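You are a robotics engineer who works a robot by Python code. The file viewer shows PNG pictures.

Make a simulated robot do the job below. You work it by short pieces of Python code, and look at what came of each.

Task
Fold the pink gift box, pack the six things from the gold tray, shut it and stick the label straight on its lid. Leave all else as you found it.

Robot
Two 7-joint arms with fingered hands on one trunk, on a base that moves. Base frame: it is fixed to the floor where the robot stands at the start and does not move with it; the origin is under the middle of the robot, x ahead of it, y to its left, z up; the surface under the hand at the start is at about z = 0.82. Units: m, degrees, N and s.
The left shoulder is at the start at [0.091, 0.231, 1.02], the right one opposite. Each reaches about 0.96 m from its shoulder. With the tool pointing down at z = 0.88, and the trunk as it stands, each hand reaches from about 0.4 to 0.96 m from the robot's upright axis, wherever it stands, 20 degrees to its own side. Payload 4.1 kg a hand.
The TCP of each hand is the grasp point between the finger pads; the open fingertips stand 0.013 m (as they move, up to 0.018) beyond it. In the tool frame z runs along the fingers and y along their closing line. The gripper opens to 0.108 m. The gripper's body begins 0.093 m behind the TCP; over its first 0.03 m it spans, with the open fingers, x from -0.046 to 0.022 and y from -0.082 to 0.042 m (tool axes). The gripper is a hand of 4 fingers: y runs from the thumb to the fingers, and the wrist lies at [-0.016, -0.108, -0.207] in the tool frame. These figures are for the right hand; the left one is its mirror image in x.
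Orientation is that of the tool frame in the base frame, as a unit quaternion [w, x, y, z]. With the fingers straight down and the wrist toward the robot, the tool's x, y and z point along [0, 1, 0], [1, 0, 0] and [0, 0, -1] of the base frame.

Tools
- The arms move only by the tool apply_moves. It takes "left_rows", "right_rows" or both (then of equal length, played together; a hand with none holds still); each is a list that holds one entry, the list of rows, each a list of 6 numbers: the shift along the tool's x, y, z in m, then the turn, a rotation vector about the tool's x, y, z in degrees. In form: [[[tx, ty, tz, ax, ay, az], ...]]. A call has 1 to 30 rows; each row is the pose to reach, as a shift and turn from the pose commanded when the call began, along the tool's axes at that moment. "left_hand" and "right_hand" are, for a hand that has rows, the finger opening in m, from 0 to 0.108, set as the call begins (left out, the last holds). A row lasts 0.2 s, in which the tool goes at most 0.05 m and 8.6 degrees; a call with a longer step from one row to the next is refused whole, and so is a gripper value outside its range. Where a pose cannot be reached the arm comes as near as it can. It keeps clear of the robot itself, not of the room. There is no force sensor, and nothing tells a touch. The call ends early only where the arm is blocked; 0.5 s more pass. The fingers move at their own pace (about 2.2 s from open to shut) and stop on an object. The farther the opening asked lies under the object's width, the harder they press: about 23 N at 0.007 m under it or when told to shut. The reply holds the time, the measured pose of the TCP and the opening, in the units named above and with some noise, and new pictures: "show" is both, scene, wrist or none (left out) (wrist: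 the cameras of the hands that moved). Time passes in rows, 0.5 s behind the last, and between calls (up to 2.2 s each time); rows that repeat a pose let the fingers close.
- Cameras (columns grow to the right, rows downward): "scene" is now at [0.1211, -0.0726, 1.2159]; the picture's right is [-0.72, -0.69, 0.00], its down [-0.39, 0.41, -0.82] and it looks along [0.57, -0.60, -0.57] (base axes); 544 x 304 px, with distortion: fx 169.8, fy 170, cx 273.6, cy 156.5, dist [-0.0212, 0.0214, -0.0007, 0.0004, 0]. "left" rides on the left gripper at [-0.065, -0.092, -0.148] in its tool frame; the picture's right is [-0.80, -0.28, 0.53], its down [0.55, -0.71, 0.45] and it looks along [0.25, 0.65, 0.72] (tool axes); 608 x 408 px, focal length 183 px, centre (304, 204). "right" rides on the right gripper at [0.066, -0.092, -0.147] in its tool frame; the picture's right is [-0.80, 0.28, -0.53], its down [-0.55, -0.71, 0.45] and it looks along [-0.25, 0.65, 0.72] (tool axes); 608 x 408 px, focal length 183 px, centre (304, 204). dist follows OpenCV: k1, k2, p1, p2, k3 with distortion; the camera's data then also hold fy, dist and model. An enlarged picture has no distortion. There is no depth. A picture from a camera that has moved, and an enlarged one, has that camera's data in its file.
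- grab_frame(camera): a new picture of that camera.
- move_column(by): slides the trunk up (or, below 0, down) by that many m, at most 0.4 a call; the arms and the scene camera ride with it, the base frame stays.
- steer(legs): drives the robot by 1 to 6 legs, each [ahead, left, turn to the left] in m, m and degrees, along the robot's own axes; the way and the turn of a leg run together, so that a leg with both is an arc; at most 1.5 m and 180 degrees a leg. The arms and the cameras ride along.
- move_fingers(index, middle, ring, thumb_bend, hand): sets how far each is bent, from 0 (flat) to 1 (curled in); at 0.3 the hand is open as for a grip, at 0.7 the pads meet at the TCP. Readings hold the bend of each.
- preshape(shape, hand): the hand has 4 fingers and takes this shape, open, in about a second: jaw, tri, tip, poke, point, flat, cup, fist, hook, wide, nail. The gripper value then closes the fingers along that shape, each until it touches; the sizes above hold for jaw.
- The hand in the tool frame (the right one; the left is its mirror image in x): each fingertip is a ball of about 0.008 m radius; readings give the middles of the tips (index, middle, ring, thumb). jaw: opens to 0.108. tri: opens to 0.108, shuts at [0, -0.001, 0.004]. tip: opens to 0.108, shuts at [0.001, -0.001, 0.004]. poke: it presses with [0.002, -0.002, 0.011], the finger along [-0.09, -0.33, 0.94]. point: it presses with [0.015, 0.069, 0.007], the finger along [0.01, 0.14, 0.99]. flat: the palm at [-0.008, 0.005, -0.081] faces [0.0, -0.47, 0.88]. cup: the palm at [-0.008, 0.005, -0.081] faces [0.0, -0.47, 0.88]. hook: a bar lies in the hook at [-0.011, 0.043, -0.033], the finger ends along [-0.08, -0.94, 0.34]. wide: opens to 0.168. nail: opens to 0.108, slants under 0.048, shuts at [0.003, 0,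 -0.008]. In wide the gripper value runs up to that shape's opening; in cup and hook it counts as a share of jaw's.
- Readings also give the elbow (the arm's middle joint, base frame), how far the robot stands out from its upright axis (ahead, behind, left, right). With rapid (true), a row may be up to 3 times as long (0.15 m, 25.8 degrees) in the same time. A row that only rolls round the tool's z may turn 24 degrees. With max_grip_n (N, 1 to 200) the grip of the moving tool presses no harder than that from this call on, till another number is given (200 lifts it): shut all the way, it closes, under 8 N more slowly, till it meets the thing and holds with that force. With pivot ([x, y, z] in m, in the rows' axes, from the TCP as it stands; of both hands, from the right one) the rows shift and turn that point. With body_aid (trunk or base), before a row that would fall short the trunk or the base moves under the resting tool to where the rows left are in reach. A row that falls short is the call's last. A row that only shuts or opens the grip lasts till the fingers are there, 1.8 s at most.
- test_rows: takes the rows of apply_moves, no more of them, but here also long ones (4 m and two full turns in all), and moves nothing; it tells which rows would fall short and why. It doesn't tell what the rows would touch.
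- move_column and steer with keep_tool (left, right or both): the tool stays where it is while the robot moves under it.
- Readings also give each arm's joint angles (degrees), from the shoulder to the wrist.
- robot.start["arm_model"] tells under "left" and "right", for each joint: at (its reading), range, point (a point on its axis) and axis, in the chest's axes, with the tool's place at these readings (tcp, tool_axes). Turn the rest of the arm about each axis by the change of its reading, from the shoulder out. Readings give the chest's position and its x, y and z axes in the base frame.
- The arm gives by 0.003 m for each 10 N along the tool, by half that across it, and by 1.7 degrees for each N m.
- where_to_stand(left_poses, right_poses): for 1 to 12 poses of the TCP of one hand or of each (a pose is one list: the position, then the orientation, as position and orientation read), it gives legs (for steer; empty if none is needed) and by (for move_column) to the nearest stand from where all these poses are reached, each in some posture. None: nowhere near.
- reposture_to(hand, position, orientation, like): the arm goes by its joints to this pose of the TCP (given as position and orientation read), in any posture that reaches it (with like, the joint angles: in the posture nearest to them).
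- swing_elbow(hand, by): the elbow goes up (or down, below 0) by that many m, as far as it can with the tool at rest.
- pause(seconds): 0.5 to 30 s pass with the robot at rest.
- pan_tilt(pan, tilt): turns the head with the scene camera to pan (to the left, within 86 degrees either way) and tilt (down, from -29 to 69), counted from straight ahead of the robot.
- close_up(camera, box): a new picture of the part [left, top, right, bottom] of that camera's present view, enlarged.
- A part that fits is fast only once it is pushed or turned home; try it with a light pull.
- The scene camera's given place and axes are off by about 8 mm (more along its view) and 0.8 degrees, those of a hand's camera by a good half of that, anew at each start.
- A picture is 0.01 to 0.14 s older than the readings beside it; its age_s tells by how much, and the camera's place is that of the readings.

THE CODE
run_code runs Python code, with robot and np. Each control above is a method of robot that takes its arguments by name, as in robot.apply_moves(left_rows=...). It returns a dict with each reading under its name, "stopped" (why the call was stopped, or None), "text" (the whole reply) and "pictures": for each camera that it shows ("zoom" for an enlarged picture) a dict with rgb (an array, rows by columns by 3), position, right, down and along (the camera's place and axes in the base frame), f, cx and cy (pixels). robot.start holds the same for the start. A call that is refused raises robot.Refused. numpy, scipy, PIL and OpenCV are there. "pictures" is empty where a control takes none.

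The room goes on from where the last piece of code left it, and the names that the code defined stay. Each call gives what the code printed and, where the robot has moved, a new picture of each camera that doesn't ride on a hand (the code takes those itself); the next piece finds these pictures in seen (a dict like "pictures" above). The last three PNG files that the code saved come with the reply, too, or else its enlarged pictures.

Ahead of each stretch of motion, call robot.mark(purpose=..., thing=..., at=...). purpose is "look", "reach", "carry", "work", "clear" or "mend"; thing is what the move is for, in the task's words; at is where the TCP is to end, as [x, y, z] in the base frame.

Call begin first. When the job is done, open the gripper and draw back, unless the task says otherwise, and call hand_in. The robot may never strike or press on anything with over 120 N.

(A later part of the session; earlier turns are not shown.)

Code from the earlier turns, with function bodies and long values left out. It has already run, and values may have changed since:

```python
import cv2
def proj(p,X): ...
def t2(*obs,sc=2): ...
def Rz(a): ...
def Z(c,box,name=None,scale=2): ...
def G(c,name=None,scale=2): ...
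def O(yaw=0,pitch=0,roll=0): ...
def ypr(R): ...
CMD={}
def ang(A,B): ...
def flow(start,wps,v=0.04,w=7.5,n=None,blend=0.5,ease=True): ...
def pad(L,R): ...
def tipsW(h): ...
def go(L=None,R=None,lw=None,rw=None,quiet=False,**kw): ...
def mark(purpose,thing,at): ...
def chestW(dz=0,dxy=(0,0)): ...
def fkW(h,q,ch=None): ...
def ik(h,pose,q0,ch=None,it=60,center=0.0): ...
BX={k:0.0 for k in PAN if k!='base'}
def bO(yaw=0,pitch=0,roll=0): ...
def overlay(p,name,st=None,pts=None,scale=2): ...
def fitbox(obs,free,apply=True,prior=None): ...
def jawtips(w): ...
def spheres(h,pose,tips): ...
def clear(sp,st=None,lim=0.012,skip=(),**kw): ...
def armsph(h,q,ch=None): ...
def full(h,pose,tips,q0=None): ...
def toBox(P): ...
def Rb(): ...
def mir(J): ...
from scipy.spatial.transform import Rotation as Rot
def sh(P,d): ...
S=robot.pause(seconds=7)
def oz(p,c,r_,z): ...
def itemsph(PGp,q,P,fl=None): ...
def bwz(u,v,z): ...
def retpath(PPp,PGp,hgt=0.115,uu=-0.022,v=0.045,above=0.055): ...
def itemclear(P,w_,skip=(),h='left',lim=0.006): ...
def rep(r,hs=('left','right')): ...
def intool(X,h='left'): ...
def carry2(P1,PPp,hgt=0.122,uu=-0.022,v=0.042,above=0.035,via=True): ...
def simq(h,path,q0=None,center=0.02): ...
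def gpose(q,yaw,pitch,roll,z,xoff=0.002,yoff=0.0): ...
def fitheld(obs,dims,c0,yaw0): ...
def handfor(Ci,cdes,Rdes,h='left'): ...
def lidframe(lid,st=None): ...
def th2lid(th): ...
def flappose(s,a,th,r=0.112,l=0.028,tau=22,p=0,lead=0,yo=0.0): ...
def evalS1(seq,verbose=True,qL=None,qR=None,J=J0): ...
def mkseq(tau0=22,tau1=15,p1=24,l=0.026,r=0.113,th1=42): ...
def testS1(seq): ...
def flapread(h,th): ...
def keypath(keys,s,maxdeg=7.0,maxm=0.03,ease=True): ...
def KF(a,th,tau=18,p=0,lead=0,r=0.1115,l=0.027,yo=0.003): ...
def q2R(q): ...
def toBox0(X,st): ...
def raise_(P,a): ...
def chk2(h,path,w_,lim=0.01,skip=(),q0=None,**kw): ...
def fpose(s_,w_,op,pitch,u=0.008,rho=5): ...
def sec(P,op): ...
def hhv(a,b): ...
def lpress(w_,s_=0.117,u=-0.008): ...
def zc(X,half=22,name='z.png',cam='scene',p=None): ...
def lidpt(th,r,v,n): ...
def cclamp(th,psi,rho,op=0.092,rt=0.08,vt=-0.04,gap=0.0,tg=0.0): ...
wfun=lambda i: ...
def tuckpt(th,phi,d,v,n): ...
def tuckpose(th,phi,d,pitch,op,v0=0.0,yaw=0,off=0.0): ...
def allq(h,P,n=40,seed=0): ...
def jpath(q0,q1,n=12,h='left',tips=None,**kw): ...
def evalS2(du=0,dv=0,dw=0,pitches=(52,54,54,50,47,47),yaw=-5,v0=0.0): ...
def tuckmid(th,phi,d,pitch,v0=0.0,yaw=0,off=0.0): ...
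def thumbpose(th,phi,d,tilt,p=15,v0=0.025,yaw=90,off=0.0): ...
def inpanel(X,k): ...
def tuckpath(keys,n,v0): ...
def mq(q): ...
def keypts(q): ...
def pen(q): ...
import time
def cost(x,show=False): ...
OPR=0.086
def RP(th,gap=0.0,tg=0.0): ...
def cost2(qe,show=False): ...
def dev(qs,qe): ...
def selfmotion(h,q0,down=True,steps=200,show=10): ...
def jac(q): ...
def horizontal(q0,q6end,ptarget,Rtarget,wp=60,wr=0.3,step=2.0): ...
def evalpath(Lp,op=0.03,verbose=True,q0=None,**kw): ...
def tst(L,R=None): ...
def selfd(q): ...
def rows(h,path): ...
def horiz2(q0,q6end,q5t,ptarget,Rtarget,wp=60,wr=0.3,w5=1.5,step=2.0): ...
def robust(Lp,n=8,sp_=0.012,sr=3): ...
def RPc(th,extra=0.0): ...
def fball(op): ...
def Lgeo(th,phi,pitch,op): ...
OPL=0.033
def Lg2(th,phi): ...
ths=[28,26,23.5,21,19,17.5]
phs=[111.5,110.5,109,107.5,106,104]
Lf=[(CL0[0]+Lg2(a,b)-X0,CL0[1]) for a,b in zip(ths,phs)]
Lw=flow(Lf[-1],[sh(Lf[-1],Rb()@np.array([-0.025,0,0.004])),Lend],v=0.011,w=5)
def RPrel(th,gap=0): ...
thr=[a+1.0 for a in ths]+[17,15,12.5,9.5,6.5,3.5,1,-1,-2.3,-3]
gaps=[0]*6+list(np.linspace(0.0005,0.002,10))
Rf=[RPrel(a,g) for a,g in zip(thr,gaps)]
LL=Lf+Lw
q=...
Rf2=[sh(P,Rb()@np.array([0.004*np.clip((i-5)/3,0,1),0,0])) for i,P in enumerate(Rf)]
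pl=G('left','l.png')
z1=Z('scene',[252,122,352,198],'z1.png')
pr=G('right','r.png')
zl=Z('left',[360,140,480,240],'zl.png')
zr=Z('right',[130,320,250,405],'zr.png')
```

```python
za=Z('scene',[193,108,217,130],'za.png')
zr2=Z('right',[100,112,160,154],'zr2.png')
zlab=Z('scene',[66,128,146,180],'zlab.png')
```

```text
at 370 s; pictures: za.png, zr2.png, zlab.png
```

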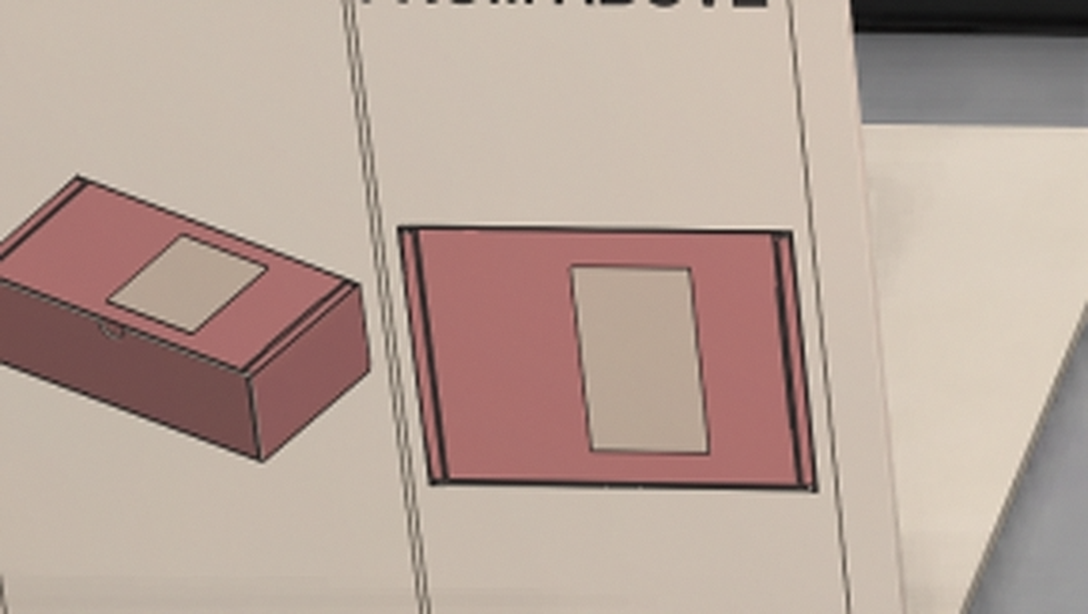

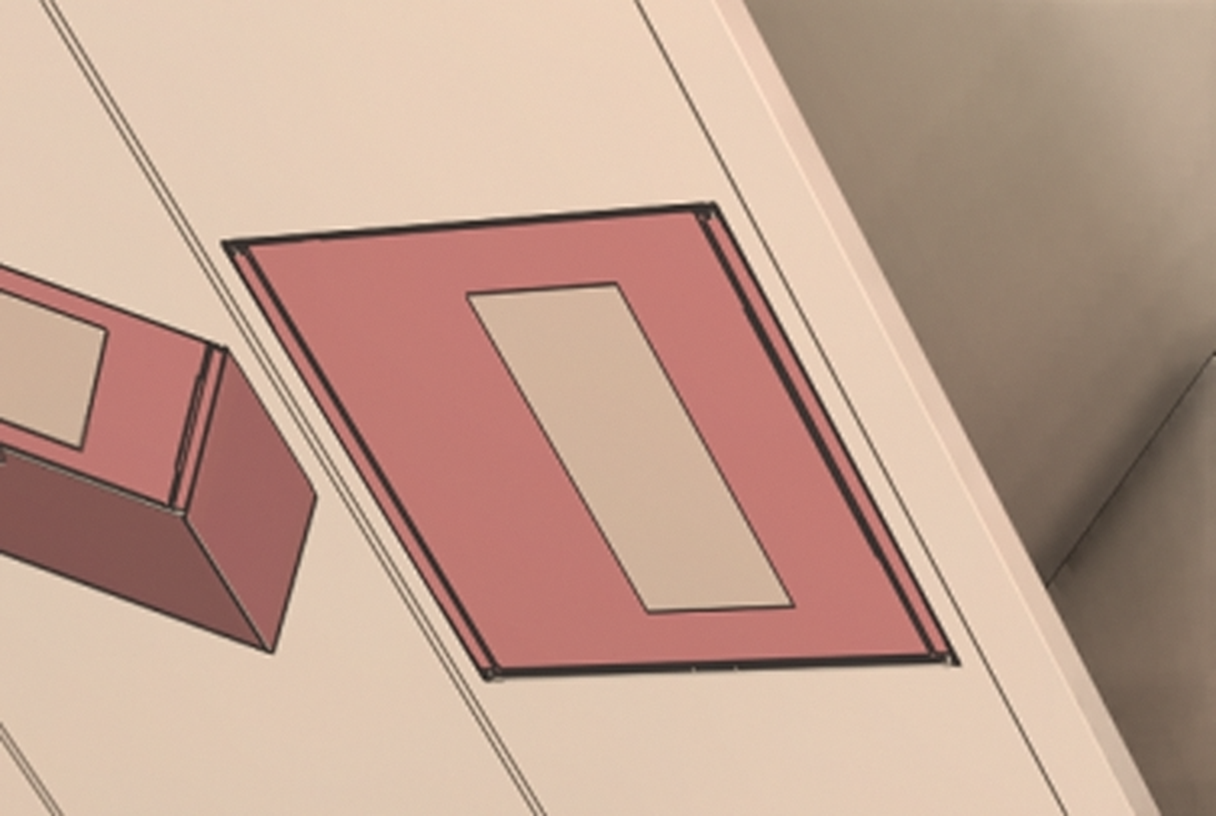

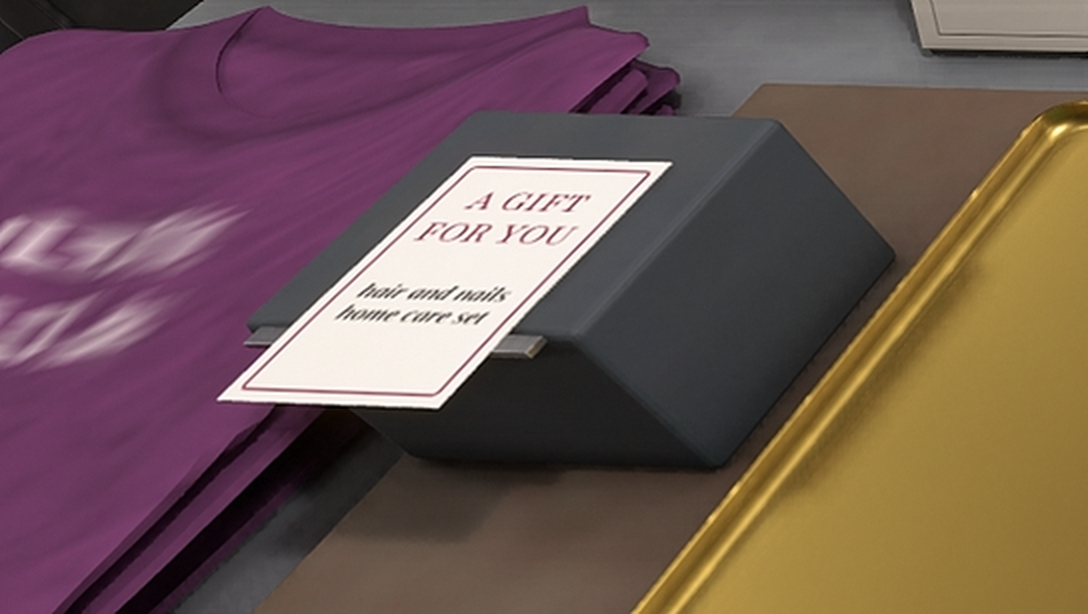

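```python
for outl,lab in (([(399,227),(792,232),(817,492),(431,485)],[(571,266),(690,268),(709,453),(592,451)]),([(222,241),(717,203),(960,665),(486,680)],[(467,294),(616,283),(795,606),(648,613)])):
    Hm=cv2.getPerspectiveTransform(np.float32(outl),np.float32([(0.0815,0.1255),(0.0815,-0.1255),(-0.0815,-0.1255),(-0.0815,0.1255)]))
    Q=cv2.perspectiveTransform(np.float32([lab]),Hm)[0]; print(np.round(Q,4).tolist(),'centre',np.round(Q.mean(0),4),'size',np.round(np.ptp(Q,axis=0),4))
obs=[(pl,'F',-0.0795,0.121,585,633),(zl,'F',-0.1525,-0.121,712,247),(zl,'F',-0.0795,-0.121,1035,708),(zl,'lid',0.308,-0.113,612,291),
(z1,'F',-0.1525,0.121,224,419),(z1,'F',-0.1525,-0.121,770,413),(z1,'F',-0.0795,0.121,231,502),(z1,'F',-0.0795,-0.121,739,495),(z1,'lid',0.308,-0.113,747,395),(z1,'lid',0.308,0.113,243,402),(z1,'lid',0.153,0.113,250,163),(pr,'lid',0.153,0.113,449,421),(zr,'lid',0.308,0.113,418,556),(zr,'F',-0.1525,0.121,290,704)]
BX['tuck']=88;BX['lid']=th2lid(0)
st=fitbox(obs,['x','y','yaw','lid','F','B']); th_=180-BX['B']-BX['lid']; print('theta',th_)
print('R thumb',inpanel(tipsW('right')[3],'lid'))
overlay(z1,'z1.png'); overlay(pr,'r.png')
```

```text
[[0.05869999900460243, 0.017799999564886093], [0.058400001376867294, -0.05829999968409538], [-0.05779999867081642, -0.05820000171661377], [-0.05779999867081642, 0.01759999990463257]] centre [ 0.0004 -0.0203] size [0.1165 0.0761]
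[[0.05790000036358833, 0.018200000748038292], [0.05810000002384186, -0.057500001043081284], [-0.057500001043081284, -0.05869999900460243], [-0.05810000002384186, 0.01860000006854534]] centre [ 0.0001 -0.0199] size [0.1162 0.0772]
{'x': np.float64(-0.0269), 'y': np.float64(-0.0833), 'yaw': np.float64(0.4), 'lid': np.float64(93.9), 'F': np.float64(87.9), 'B': np.float64(86.6)} res mm [3.6 0.7 0.8 2.6 1.2 0.7 2.7 2.8 1.1 0.7 1.4 2.  3.1 3.8]
theta -0.47517912509140103
R thumb [ 0.2386  0.0076 -0.0089]
at 370 s; pictures: z1.png, r.png
```

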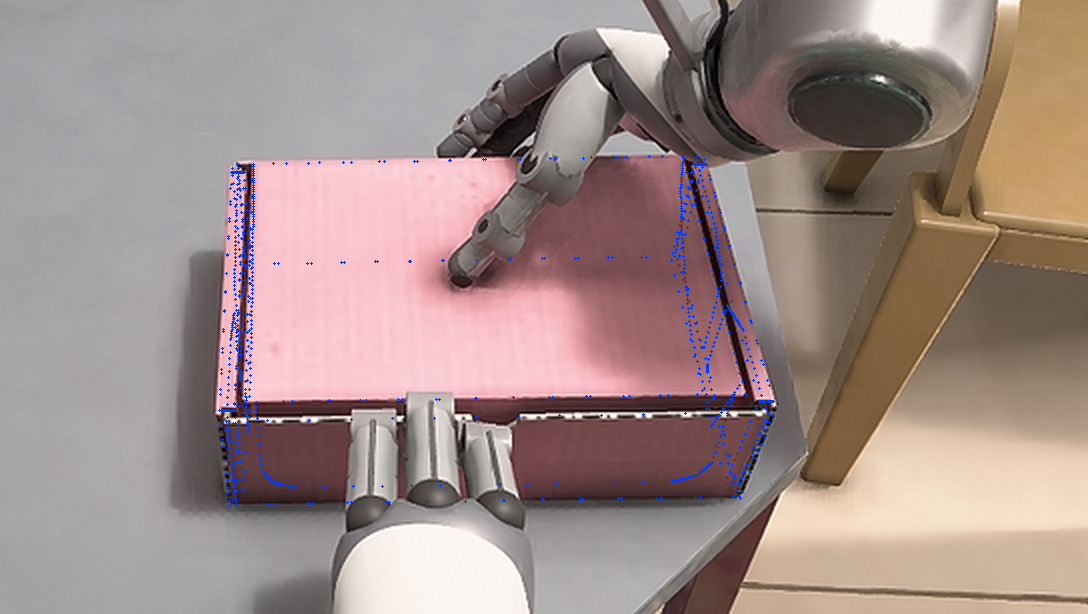

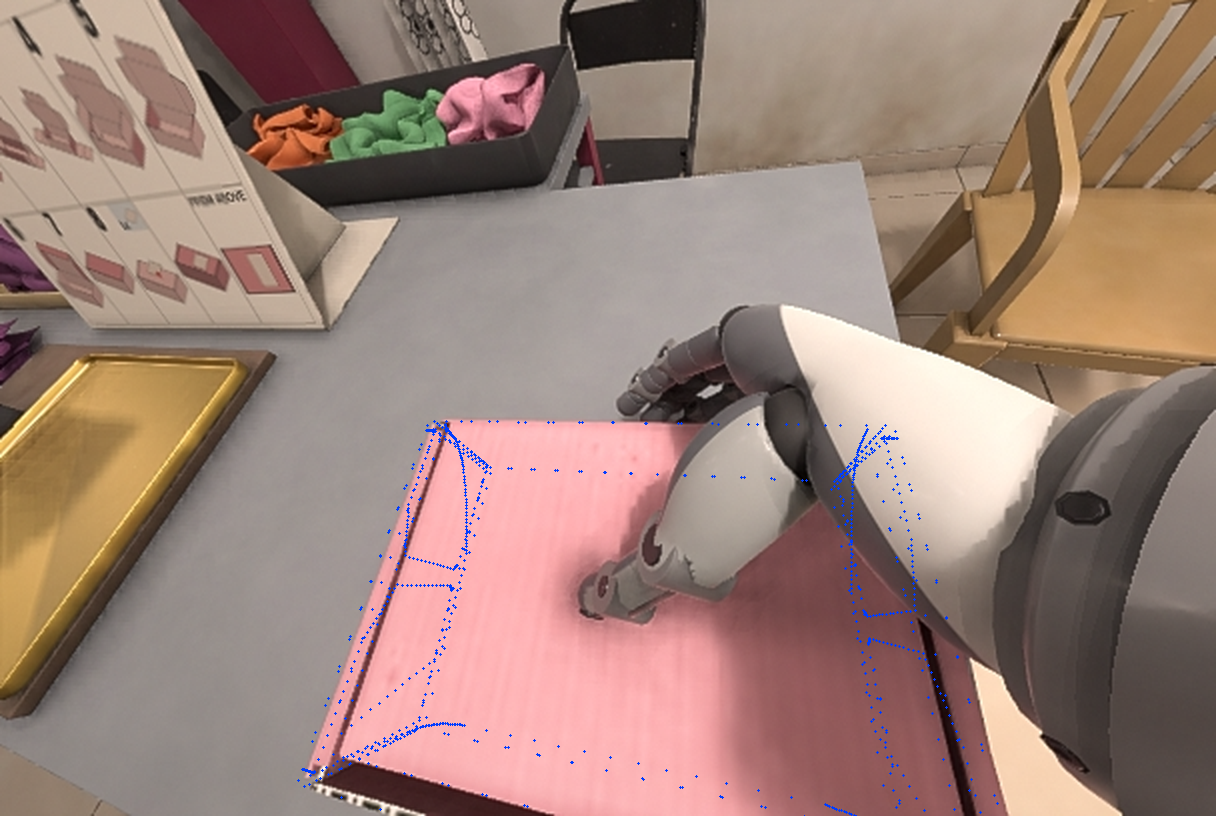

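```python
ch=chestW()
lab_px=[(440,408),(218,401),(472,157),(672,163)]  # FR, FL, BL, BR
for z_ in (0.075,0.08,0.085,0.09):
    Q=np.array([oz(zlab,a,b,z_) for a,b in lab_px]); print(z_,np.round(Q[:,:2],4).tolist(),'len',np.round([np.linalg.norm(Q[1]-Q[2]),np.linalg.norm(Q[0]-Q[3])],4),'wid',np.round([np.linalg.norm(Q[0]-Q[1]),np.linalg.norm(Q[2]-Q[3])],4))
print('bar',np.round([oz(zlab,a,b,0.085) for a,b in ((532,352),(247,342),(548,338))],3))
zl2=Z('left',[70,310,170,400],'zl2.png')
PLAB=(np.array([-0.045,0.697,0.087]),O(0,75,0))
def showq(Lp,q0=None,every=3):
    qq=simq('left',Lp,q0=q0)
    for i,(P,(q,e)) in enumerate(zip(Lp,qq)):
        if i%every==0 or i==len(Lp)-1: print(i,np.round(P[0],2),np.round(q).astype(int).tolist(),'elb',np.round(fkW('left',q,ch)[2][3],2),'' if e<.001 else 'IK%.3f'%e)
    print('max dq',round(max(abs(a[0]-b[0]).max() for a,b in zip(qq,qq[1:]))),'margin',round(min(mq(a[0]) for a in qq))); return qq
Lp=flow(CMD['left'],[(np.array([-0.13,0.10,0.15]),O(0,65,0)),(np.array([-0.10,0.45,0.15]),O(0,72,0)),sh(PLAB,(-0.06,0,0.015))],v=0.042,w=7)
qq=showq(Lp); print(tst(Lp))
```

```text
0.075 [[-0.0467, 0.6839], [-0.0425, 0.7623], [0.0762, 0.7579], [0.0714, 0.679]] len [0.1188 0.1183] wid [0.0785 0.079 ]
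0.08 [[-0.051, 0.6769], [-0.0468, 0.7546], [0.0707, 0.7501], [0.066, 0.6721]] len [0.1176 0.1171] wid [0.0777 0.0782]
0.085 [[-0.0552, 0.6699], [-0.0511, 0.7468], [0.0652, 0.7424], [0.0606, 0.6651]] len [0.1164 0.1159] wid [0.077  0.0774]
0.09 [[-0.0595, 0.6629], [-0.0554, 0.739], [0.0598, 0.7347], [0.0551, 0.6582]] len [0.1152 0.1147] wid [0.0762 0.0766]
bar [[-0.031  0.656  0.085]
 [-0.025  0.757  0.085]
 [-0.025  0.654  0.085]]
0 [-0.16 -0.03  0.1 ] [21, 17, -82, 119, -69, -92, 77] elb [-0.39  0.3   0.02] 
3 [-0.14  0.08  0.14] [22, 37, -78, 128, -72, -87, 86] elb [-0.39  0.42  0.08] 
6 [-0.12  0.2   0.15] [19, 61, -74, 131, -74, -81, 107] elb [-0.43  0.54  0.18] 
9 [-0.11  0.32  0.15] [15, 81, -70, 124, -77, -78, 134] elb [-0.48  0.6   0.29] 
12 [-0.1   0.45  0.14] [12, 91, -69, 110, -82, -78, 160] elb [-0.5   0.61  0.36] 
15 [-0.1   0.57  0.13] [6, 92, -64, 89, -88, -78, 172] elb [-0.51  0.61  0.36] IK0.045
18 [-0.1   0.68  0.1 ] [12, 88, -73, 64, -90, -83, 172] elb [-0.5   0.61  0.33] IK0.135
19 [-0.1  0.7  0.1] [14, 87, -75, 61, -90, -83, 172] elb [-0.49  0.61  0.33] IK0.147
max dq 9 margin 0
left hand would fall short: row 15, 16, 17, 18, 19, 20 (row 15: joint 7 at its end (1 is at the shoulder); short by 0.01 m and 0.0 degrees; another posture of the arm reaches the last pose; with body_aid the robot looks for a place from which the rows are in reach)
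at 370 s; pictures: scene, zl2.png
```

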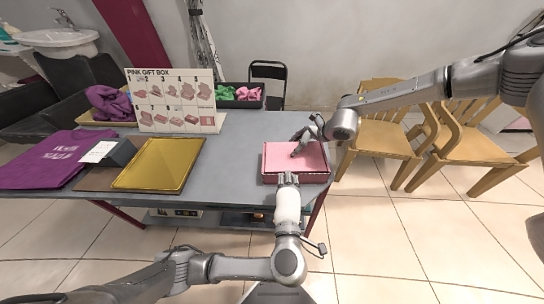

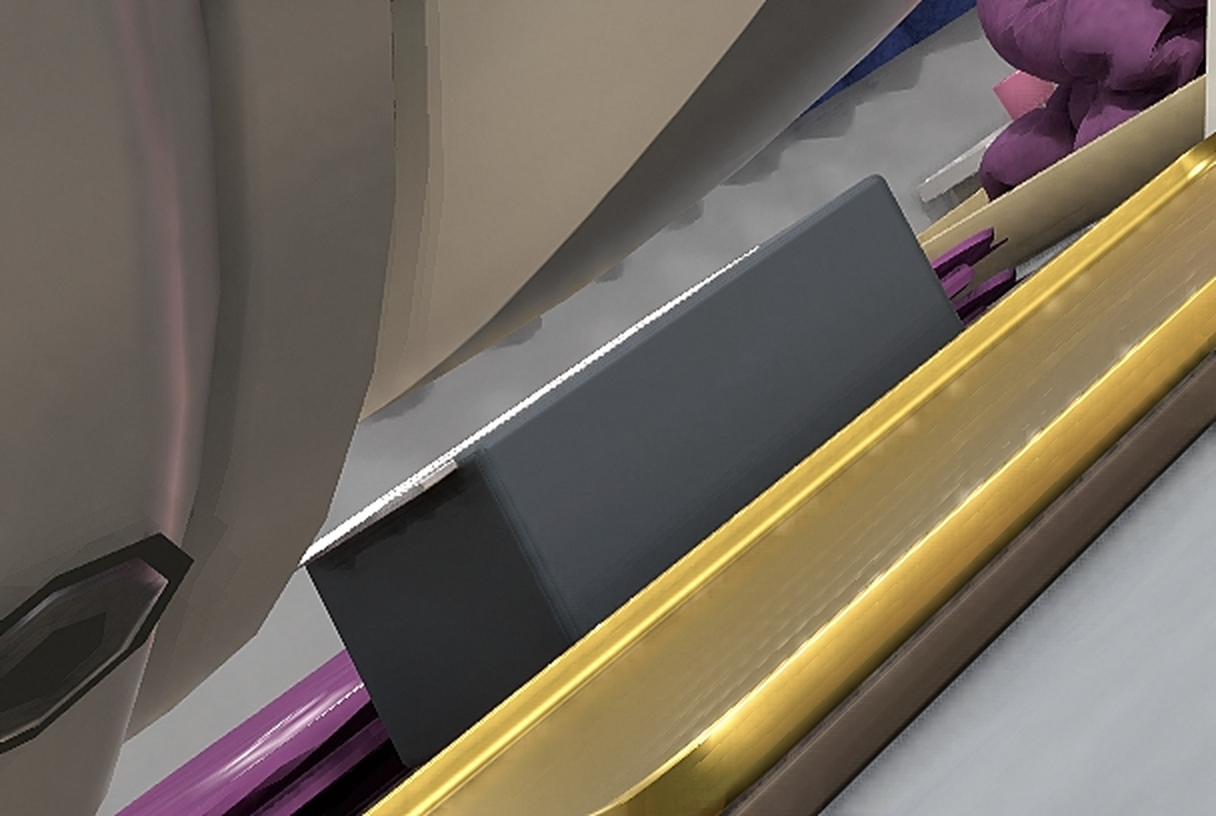

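```python
LABC=np.array([oz(zlab,a,b,0.087) for a,b in lab_px]); print(np.round(LABC,4))
fm=(LABC[0]+LABC[1])/2; bm=(LABC[2]+LABC[3])/2; labyaw=np.degrees(np.arctan2(*(bm-fm)[[1,0]])); print(labyaw)
PLAB=(fm+(bm-fm)/np.linalg.norm(bm-fm)*0.011,O(labyaw,75,0))
PRE=sh(PLAB,(-0.075,0,0.012))
qc=np.array(S['left_joint angles'],float)
for seed in ([0,37,33,64,-46,43,78],[10,25,45,70,-30,55,60],[-8,45,15,70,-60,40,100]):
    qe,e,pts=ik('left',PRE,seed,it=150); print(np.round(qe),e,np.round(pts[3],2),dev(qc,qe))
qe,e,pts=ik('left',PRE,[0,37,33,64,-46,43,78],it=150)
for t_ in np.linspace(0,1,11):
    q=qc*(1-t_)+qe*t_; p,R,pts,axs=fkW('left',q,ch); sp=[x for x in spheres('left',(p,R),mir(jawtips(.03))) if x[0]!='wrist']+armsph('left',q)
    print('%.1f'%t_,np.round(p,3),ypr(R),'elb',np.round(pts[3],2),'wr',np.round(pts[5],2),clear(sp,lim=0.06,skip=('eBR','eBL','eFR','eFL','tL','iL','tR','iR','base','dL','dR','tuck')))
```

```text
[[-0.0569  0.6671  0.087 ]
 [-0.0528  0.7437  0.087 ]
 [ 0.0631  0.7393  0.087 ]
 [ 0.0584  0.6623  0.087 ]]
-2.260371496019132
[ -1.  32.  43.  60. -36.  59.  67.] 9.318274689140523e-06 [-0.52  0.45  0.06] (np.float64(0.27142610010322826), np.float64(0.09108633431727163))
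[ -2.  33.  41.  61. -33.  58.  66.] 6.351087830051639e-06 [-0.53  0.45  0.06] (np.float64(0.2702191235046848), np.float64(0.09907767395150348))
[ -1.  32.  43.  60. -36.  59.  67.] 1.5578353358576837e-05 [-0.52  0.45  0.06] (np.float64(0.2713682229572193), np.float64(0.09142341834599776))
0.0 [-0.168 -0.056  0.092] [-0.9 53.1 -0.2] elb [-0.39  0.28  0.02] wr [-0.4  -0.03  0.13] F~m8(out)43 lid~m8(out)53
0.1 [-0.092 -0.039  0.077] [-1.7 53.3  3.2] elb [-0.4   0.29  0.02] wr [-0.33 -0.02  0.11] F~t2(out)-2 lid~i8(out)8 sL~r8(in)48 table~t3 49
0.2 [-0.02   0.003  0.057] [-2.5 52.3  5.7] elb [-0.41  0.31  0.02] wr [-0.25  0.03  0.1 ] F~tb1(in)-5 B~m8(in)51 lid~tb2(out)-17 sL~r8(in)5 table~t3 29
0.3 [0.041 0.066 0.035] [-3.3 50.7  7. ] elb [-0.42  0.33  0.02] wr [-0.19  0.09  0.08] F~flange(out)9 B~i7(in)6 lid~i5(out)13 sL~i6(out)1 table~t3 8
0.4 [0.085 0.148 0.016] [-4.  49.4  6.8] elb [-0.43  0.34  0.02] wr [-0.15  0.18  0.07] F~cam(in)29 lid~cam(in)50 sL~cam(out)25 table~w3 -36
0.5 [0.108 0.244 0.004] [-4.3 49.   5.4] elb [-0.44  0.36  0.02] wr [-0.12  0.27  0.06] table~w3 -47
0.6 [0.108 0.346 0.001] [-4.3 50.3  3.2] elb [-0.46  0.38  0.03] wr [-0.12  0.38  0.05] table~w3 -55
0.7 [0.085 0.449 0.009] [-4.1 53.5  0.8] elb [-0.47  0.4   0.03] wr [-0.15  0.48  0.04] table~w3 -58
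0.8 [0.038 0.548 0.03 ] [-3.7 58.8 -0.9] elb [-0.49  0.42  0.04] wr [-0.2   0.58  0.04] table~t2 -0
0.9 [-0.03   0.635  0.061] [-3.2 66.  -1.4] elb [-0.51  0.43  0.05] wr [-0.27  0.67  0.04] table~t2 28
1.0 [-0.119  0.705  0.099] [-2.3 75.  -0. ] elb [-0.52  0.45  0.06] wr [-0.35  0.73  0.05]
at 370 s; pictures: none, as the robot has not moved
```

```python
def quick(path,q0):
    q=np.array(q0,float); m=99; em=0; dm=0; out=[]
    for P in path:
        qo=q; q,e,pts=ik('left',P,q,ch=ch,it=12); m=min(m,mq(q)); em=max(em,e); dm=max(dm,abs(q-qo).max()); out.append((q,pts))
    return out,m,em,dm
def mkpath(x,psi,pitch=75):
    G=(PLAB[0],O(labyaw+psi,pitch,0)); pre=sh(G,Rz(psi)@np.array([-0.07,0,0.012]))
    w1=(np.array([x[0],0.15,x[1]]),O(x[2],x[3],0)@Rz(x[4])); w2=(np.array([x[5],0.47,x[6]]),O(x[7],x[8],0)@Rz(x[9]))
    return flow(CMD['left'],[w1,w2,pre],v=0.045,w=8,ease=False)+[G]
t0=time.time(); RES=[]; rng=np.random.default_rng(1)
while time.time()-t0<150:
    psi=rng.choice([0,0,10,20])
    x=np.array([rng.uniform(-.16,-.02),rng.uniform(.12,.25),rng.uniform(-35,35),rng.uniform(40,90),rng.uniform(-40,40),rng.uniform(-.16,-.02),rng.uniform(.12,.25),rng.uniform(-10,70),rng.uniform(40,90),rng.uniform(-40,40)])
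    path=mkpath(x,psi); out,m,em,dm=quick(path,qc)
    if em<0.002: RES.append((m,len(path),dm,psi,x,out[-1][0]))
print(len(RES))
RES.sort(key=lambda a:-(min(a[0],15)-a[1]*1.0-max(0,a[2]-12)))
for m,n,dm,psi,x,q in RES[:14]: print(round(m),n,round(dm),psi,np.round(x,2).tolist(),np.round(q).astype(int).tolist())
```

```text
8
1 20 14 0 [-0.06, 0.24, -28.23, 43.97, 20.2, -0.08, 0.17, -4.92, 42.72, -0.58] [9, 34, 38, 49, -35, 59, 61]
6 20 20 20 [-0.02, 0.2, -31.19, 49.48, -30.37, -0.04, 0.24, 11.32, 46.29, 31.75] [11, 19, 51, 67, -48, 40, 57]
2 21 17 10 [-0.1, 0.18, 31.75, 51.7, -32.26, -0.06, 0.23, 10.45, 42.92, 14.1] [5, 29, 38, 61, -31, 45, 56]
3 20 20 10 [-0.02, 0.23, -16.51, 45.76, -5.2, -0.08, 0.23, 5.56, 47.61, 2.62] [10, 26, 47, 59, -45, 50, 61]
8 21 25 0 [-0.03, 0.17, 34.0, 55.64, -26.82, -0.04, 0.21, 14.2, 41.96, -16.19] [9, 34, 39, 49, -36, 60, 62]
4 20 25 0 [-0.03, 0.19, 14.89, 50.4, -12.07, -0.07, 0.24, 15.32, 44.44, -17.5] [9, 34, 40, 48, -38, 60, 62]
2 19 25 0 [-0.12, 0.12, 33.61, 40.61, -2.74, -0.08, 0.19, 23.44, 41.52, 12.45] [9, 34, 38, 49, -35, 59, 61]
12 20 40 0 [-0.03, 0.14, 31.41, 55.59, -6.13, -0.04, 0.17, 33.97, 41.38, 20.28] [11, 32, 45, 47, -43, 62, 64]
at 370 s; pictures: none, as the robot has not moved
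```

```python
def score(x,psi=0,show=False):
    path=mkpath(x,psi); out,m,em,dm=quick(path,qc)
    wig=sum(ang(a[1],b[1]) for a,b in zip(path,path[1:])); ln=sum(np.linalg.norm(a[0]-b[0]) for a,b in zip(path,path[1:]))
    elb=np.array([p[3] for q,p in out]); inner=max(0,0.2-elb[:,1].min())
    i0=int(np.argmin([abs(q[5]) for q,p in out])); q5c=out[i0][0][4]
    sing=max(0,30-abs(abs(q5c)-90)) if abs(out[i0][0][5])<15 else 0
    s=em*3000+max(0,14-m)*1.0+max(0,dm-11)*1.0+wig/12+ln*8+inner*200+sing*0.4+max(0,x[0]-0.0)*200+max(0,x[5]-0.0)*200+max(0,0.13-x[1])*300+max(0,0.14-x[6])*300
    if show: print('score %.1f margin %.0f dq %.0f wig %.0f len %.2f q5c %.0f rows %d'%(s,m,dm,wig,ln,q5c,len(path)),np.round(x,2).tolist())
    return s
sig=np.array([.02,.02,8,5,8,.02,.02,8,5,8]); t0=time.time(); BEST=[]
for m,n,dm,psi,x,q in [RES[0],RES[4],RES[3]]:
    s=score(x); t1=time.time()
    while time.time()-t1<55:
        y=x+sig*rng.normal(size=10)*(rng.random(10)<0.5)*rng.choice([1,0.4]); sy=score(y)
        if sy<s: x,s=y,sy
    score(x,show=True); BEST.append((s,x))
BEST.sort(key=lambda a:a[0]); xb=BEST[0][1]
path=mkpath(xb,0); qq=showq(path,every=2); print(tst(path))
```

```text
score 13.0 margin 14 dq 11 wig 64 len 0.86 q5c -50 rows 20 [-0.0, 0.14, -33.78, 46.34, -19.14, -0.01, 0.14, -21.09, 39.22, -6.57]
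score 12.5 margin 14 dq 11 wig 50 len 0.88 q5c -40 rows 20 [0.0, 0.13, -7.01, 43.19, -9.52, 0.0, 0.19, -19.73, 42.59, -14.75]
score 12.5 margin 14 dq 11 wig 52 len 0.88 q5c -46 rows 21 [0.0, 0.13, -12.94, 43.82, -19.01, -0.01, 0.22, -20.49, 46.58, -14.11]
0 [-0.14 -0.02  0.1 ] [21, 19, -79, 120, -64, -91, 79] elb [-0.39  0.31  0.03] 
2 [-0.09  0.04  0.11] [23, 29, -70, 126, -52, -85, 83] elb [-0.37  0.38  0.06] 
4 [-0.04  0.11  0.12] [23, 41, -61, 129, -40, -76, 89] elb [-0.38  0.45  0.1 ] 
6 [-0.01  0.19  0.14] [21, 55, -52, 130, -30, -64, 95] elb [-0.4   0.52  0.16] 
8 [-0.    0.27  0.16] [14, 69, -42, 128, -27, -48, 104] elb [-0.45  0.57  0.23] 
10 [-0.01  0.36  0.18] [2, 78, -26, 121, -32, -29, 115] elb [-0.51  0.6   0.28] 
12 [-0.02  0.44  0.19] [-12, 71, -3, 110, -42, -7, 120] elb [-0.56  0.59  0.24] 
14 [-0.04  0.52  0.18] [-14, 53, 14, 99, -47, 14, 110] elb [-0.59  0.54  0.15] 
16 [-0.07  0.6   0.15] [-10, 39, 27, 87, -44, 32, 91] elb [-0.58  0.48  0.08] 
18 [-0.1   0.67  0.12] [-5, 33, 37, 71, -36, 49, 73] elb [-0.55  0.45  0.06] 
20 [-0.04  0.7   0.09] [8, 35, 36, 49, -32, 59, 60] elb [-0.46  0.46  0.07] 
max dq 11 margin 14
every row is in reach
at 370 s; pictures: scene
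```

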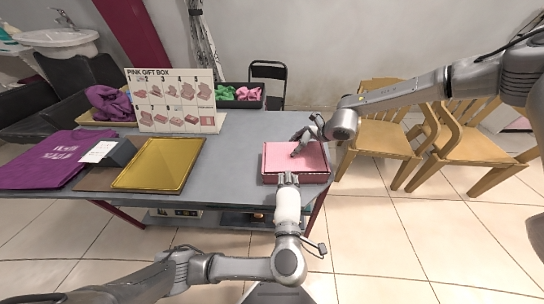

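```python
x=xb
PRE=sh(PLAB,(-0.06,0,0.008))
w0=(np.array([-0.16,0.01,0.135]),O(-2,50,0)@Rz(-3))
w1=(np.array([-0.005,0.16,0.14]),O(x[2],x[3],0)@Rz(x[4])); w2=(np.array([x[5],0.47,x[6]]),O(x[7],x[8],0)@Rz(x[9]))
w3=(np.array([-0.115,0.665,0.118]),O(labyaw-3,69,0)@Rz(-3))
Lp=flow(CMD['left'],[w0,w1,w2,w3,PRE],v=0.042,w=7.5); print(len(Lp))
qq=showq(Lp,every=3)
DISP=np.array([[u_,v_,0.087] for u_ in np.linspace(-0.057,0.085,8) for v_ in np.linspace(0.641,0.77,8)])
sps=chk2('left',Lp,OPL,lim=0.025,skip=('eBR','eBL','eFR','eFL','tL','iL','tR','iR','base','dL','dR','tuck'))
print('dispenser',[round(float(min(np.linalg.norm(DISP-X,axis=1).min()-r_ for n,X,r_ in sp)),3) for sp in sps[-8:]])
def robust2(Lp,n=10,sp_=0.008,sr=2):
    res=[]
    for k in range(n):
        d=rng.normal(size=3)*sp_; r_=rng.normal(size=3)*sr; N=len(Lp)
        f=lambda i:np.sin(np.pi*(i+1)/N)
        qq=simq('left',[(P[0]+d*f(i),Rot.from_rotvec(np.radians(r_)*f(i)).as_matrix()@P[1]) for i,P in enumerate(Lp)]); res.append((round(qq[-1][0][5]),round(min(mq(a[0]) for a in qq))))
    return res
print(robust2(Lp))
RW=(bwz(0.075,-0.03,0.165),bO(-5,-15,8))
CR0=CMD['right']
Rp=flow(CR0,[sh(CR0,Rb()@np.array([0.012,0,0.05])),RW],v=0.012,w=4)
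sR=chk2('right',Rp,OPR,lim=0.008,skip=('eBR','eBL')); print(len(Rp),[np.round(a[0]).astype(int).tolist() for a in simq('right',Rp)][::3])
print(tst(*pad(Lp,Rp)))
```

```text
23
0 [-0.17 -0.04  0.1 ] [21, 16, -81, 120, -67, -93, 75] elb [-0.39  0.29  0.02] 
3 [-0.11  0.06  0.14] [22, 30, -69, 133, -52, -88, 77] elb [-0.38  0.38  0.05] 
6 [-0.03  0.15  0.14] [22, 46, -55, 132, -34, -73, 88] elb [-0.39  0.47  0.12] 
9 [-0.01  0.26  0.17] [14, 66, -41, 130, -25, -51, 99] elb [-0.45  0.56  0.21] 
12 [-0.01  0.38  0.19] [-4, 77, -18, 119, -30, -23, 112] elb [-0.53  0.6   0.27] 
15 [-0.03  0.5   0.19] [-16, 62, 8, 104, -38, 6, 108] elb [-0.59  0.56  0.2 ] 
18 [-0.08  0.6   0.15] [-14, 41, 25, 89, -37, 30, 88] elb [-0.6   0.48  0.09] 
21 [-0.11  0.69  0.1 ] [-4, 34, 35, 65, -29, 53, 66] elb [-0.54  0.46  0.06] 
22 [-0.1   0.7   0.09] [-2, 35, 36, 60, -27, 56, 62] elb [-0.53  0.46  0.07] 
max dq 10 margin 11
  q end [ -2.  35.  36.  60. -27.  56.  62.]
dispenser [0.156, 0.121, 0.087, 0.058, 0.046, 0.052, 0.046, 0.039]
[(56, 10), (56, 10), (56, 11), (56, 11), (55, 10), (53, 8), (59, 12), (59, 11), (56, 10), (59, 10)]
   r 0 [0.052 0.004 0.08 ] B~r8(out)0 lid~t3(out)3 
   r 1 [0.055 0.004 0.091] B~r8(out)2 lid~r6(out)7 
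   r 2 [0.058 0.004 0.102] B~r8(out)4 lid~r8(in)6 
  q end [ 108.   50. -115.   87.  -78.   45. -118.]
14 [[93, 54, -112, 96, -106, 16, -76], [97, 55, -114, 96, -93, 15, -87], [101, 55, -114, 94, -82, 25, -103], [104, 53, -114, 91, -79, 35, -111], [108, 50, -115, 88, -78, 44, -117]]
every row is in reach
at 370 s; pictures: scene
```

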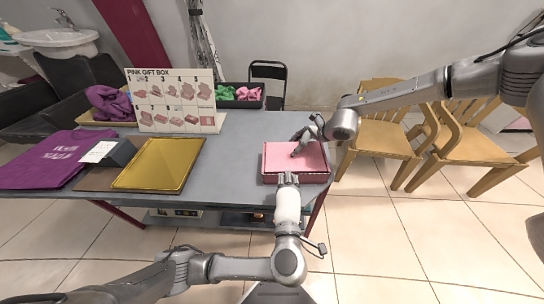

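```python
Rp=flow(CR0,[sh(CR0,Rb()@np.array([0.018,0,0.045])),RW],v=0.011,w=4)
tx=tst(*pad(Lp,Rp)); assert 'short' not in tx
mark('reach',"label",PRE[0])
go(L=Lp,R=Rp)
pl=G('left','l.png'); z1=Z('scene',[252,122,352,198],'z1.png'); pr=G('right','r.png')
```

```text
t 375.9 stopped None chest z 1.1919
  l [-0.1023  0.7039  0.0952] [-2.5 75.  -0.2] err mm [ 1.6 -1.   0.2] deg 0.3 w 0.0344 wide [0.57, 0.58, 0.58, 0.57]
     tips [[-0.0088, 0.0236, 0.0042], [0.01, 0.0238, 0.0036], [0.0269, 0.0248, -0.0005], [0.0018, -0.0241, 0.0035]] q [-3.3, 35.9, 32.3, 61.4, -22.4, 54.4, 60.3] elb [-0.54  0.47  0.07]
  r [ 0.0494 -0.1132  0.1633] [ -4.4 -15.    7.8] err mm [ 1.1 -0.4 -1.7] deg 0.2 w 0.0882 jaw [0.38, 0.38, 0.39, 0.36]
     tips [[0.0082, 0.0504, 0.004], [-0.0099, 0.0508, 0.0048], [-0.0274, 0.051, 0.0006], [-0.0063, -0.051, 0.0026]] q [108.3, 49.8, -115.5, 87.5, -78.3, 44.0, -118.4] elb [-0.19 -0.39  0.55]
at 376 s; pictures: scene, l.png, z1.png, r.png
```

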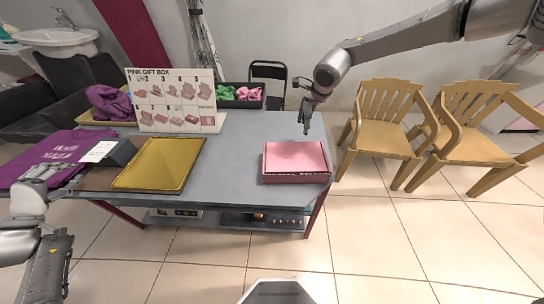

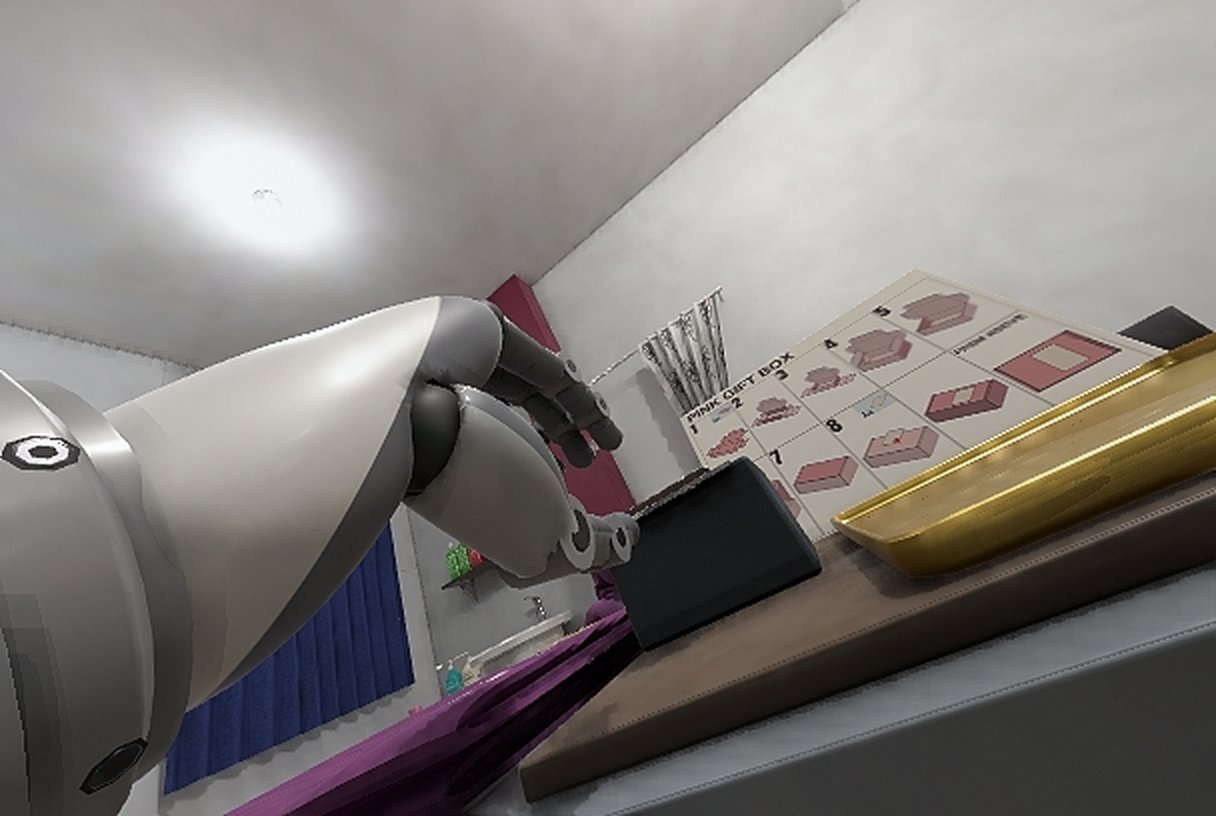

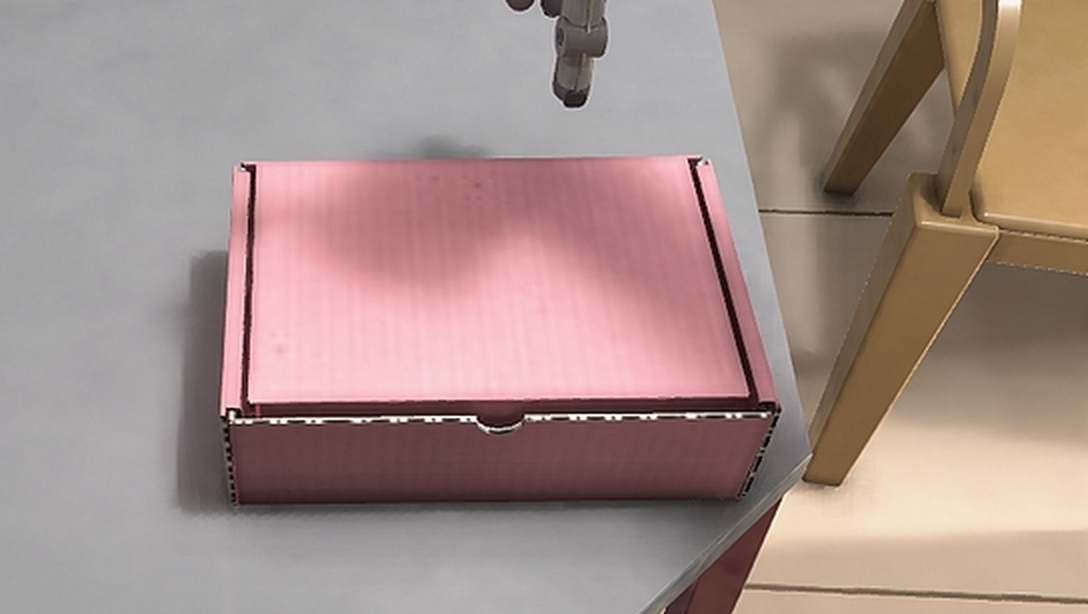

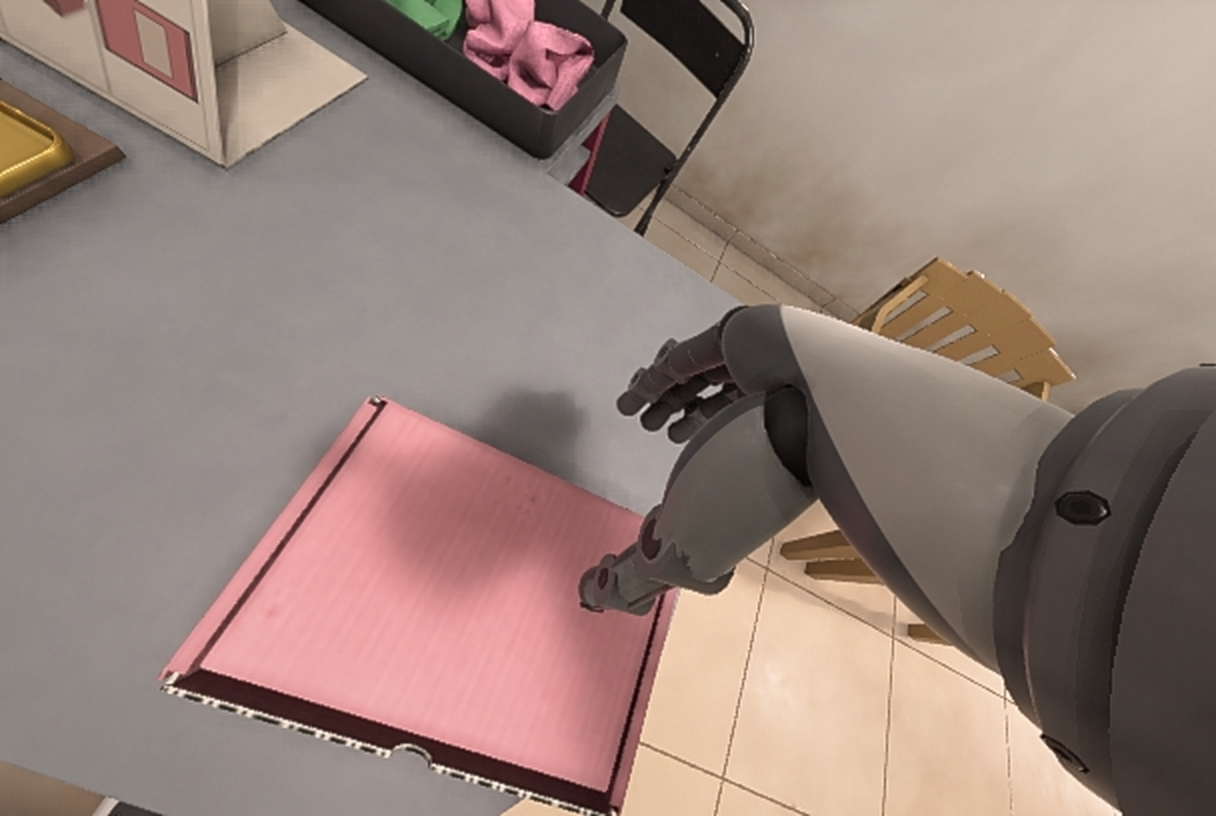

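```python
zl=Z('left',[296,215,386,275],'zl.png')
zlab2=Z('scene',[46,128,126,190],'zlab.png')
overlay(zl,'o.png',pts=np.vstack([LABC,tipsW('left')]))
```

```text
at 376 s; pictures: zl.png, zlab.png, o.png
```

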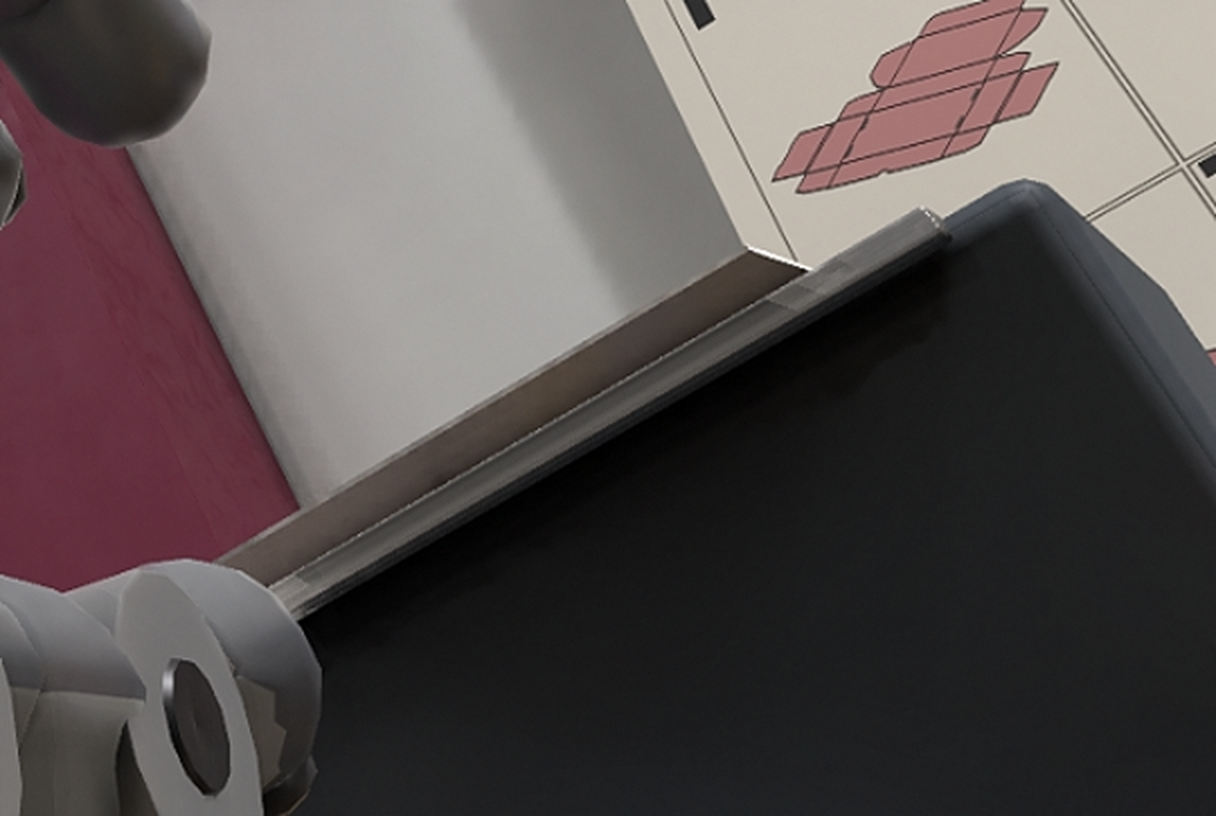

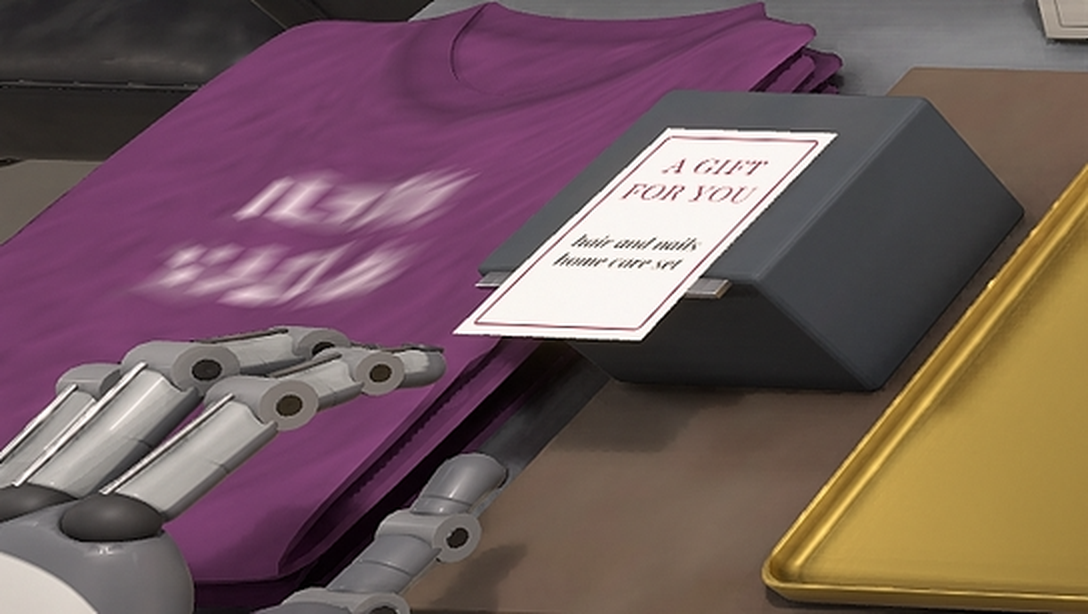

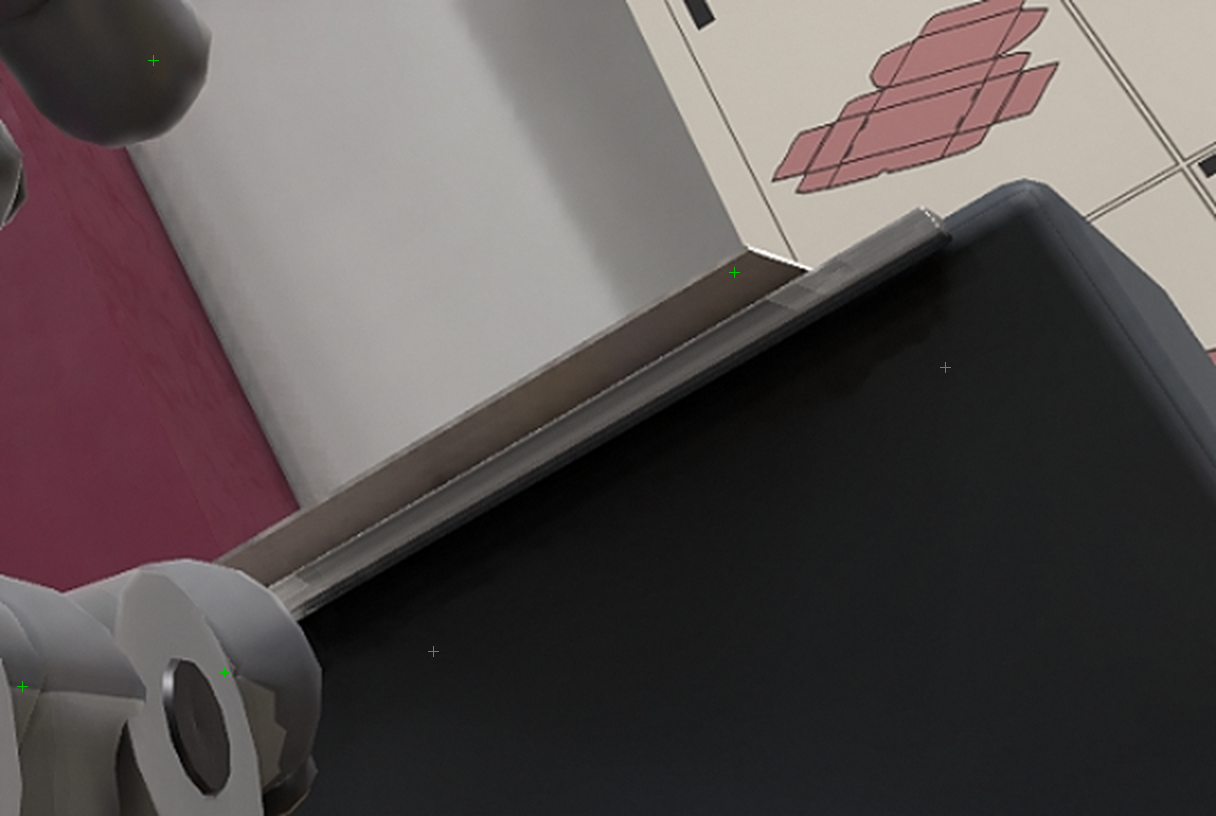

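```python
print(t2((zl,748,246),(zlab2,641,341)))
print(t2((zl,922,208),(zlab2,717,293)))
for z_ in (0.088,0.090):
    print(np.round([oz(zlab2,a,b,z_) for a,b in ((641,341),(453,333),(668,128),(838,134),(717,293),(475,285))],4).tolist())
print(np.round(tipsW('left'),4)); print(proj(zlab2,tipsW('left'))*2)
```

```text
(array([-0.0583,  0.665 ,  0.0883]), [0.0002, 0.0002])
(array([-0.034 ,  0.6518,  0.0883]), [0.0, 0.0])
[[-0.058, 0.6657, 0.088], [-0.053, 0.743, 0.088], [0.0626, 0.7381, 0.088], [0.0575, 0.6604, 0.088], [-0.0336, 0.6524, 0.088], [-0.028, 0.7535, 0.088]]
[[-0.0597, 0.6629, 0.09], [-0.0547, 0.7399, 0.09], [0.0604, 0.735, 0.09], [0.0553, 0.6577, 0.09], [-0.0354, 0.6496, 0.09], [-0.0298, 0.7504, 0.09]]
[[-0.0925  0.6948  0.1169]
 [-0.0922  0.7136  0.1172]
 [-0.0952  0.7306  0.1192]
 [-0.105   0.7058  0.071 ]]
[[430.5645 363.842 ]
 [378.7961 363.221 ]
 [320.1107 366.6909]
 [483.9713 467.5868]]
at 376 s; pictures: none, as the robot has not moved
```

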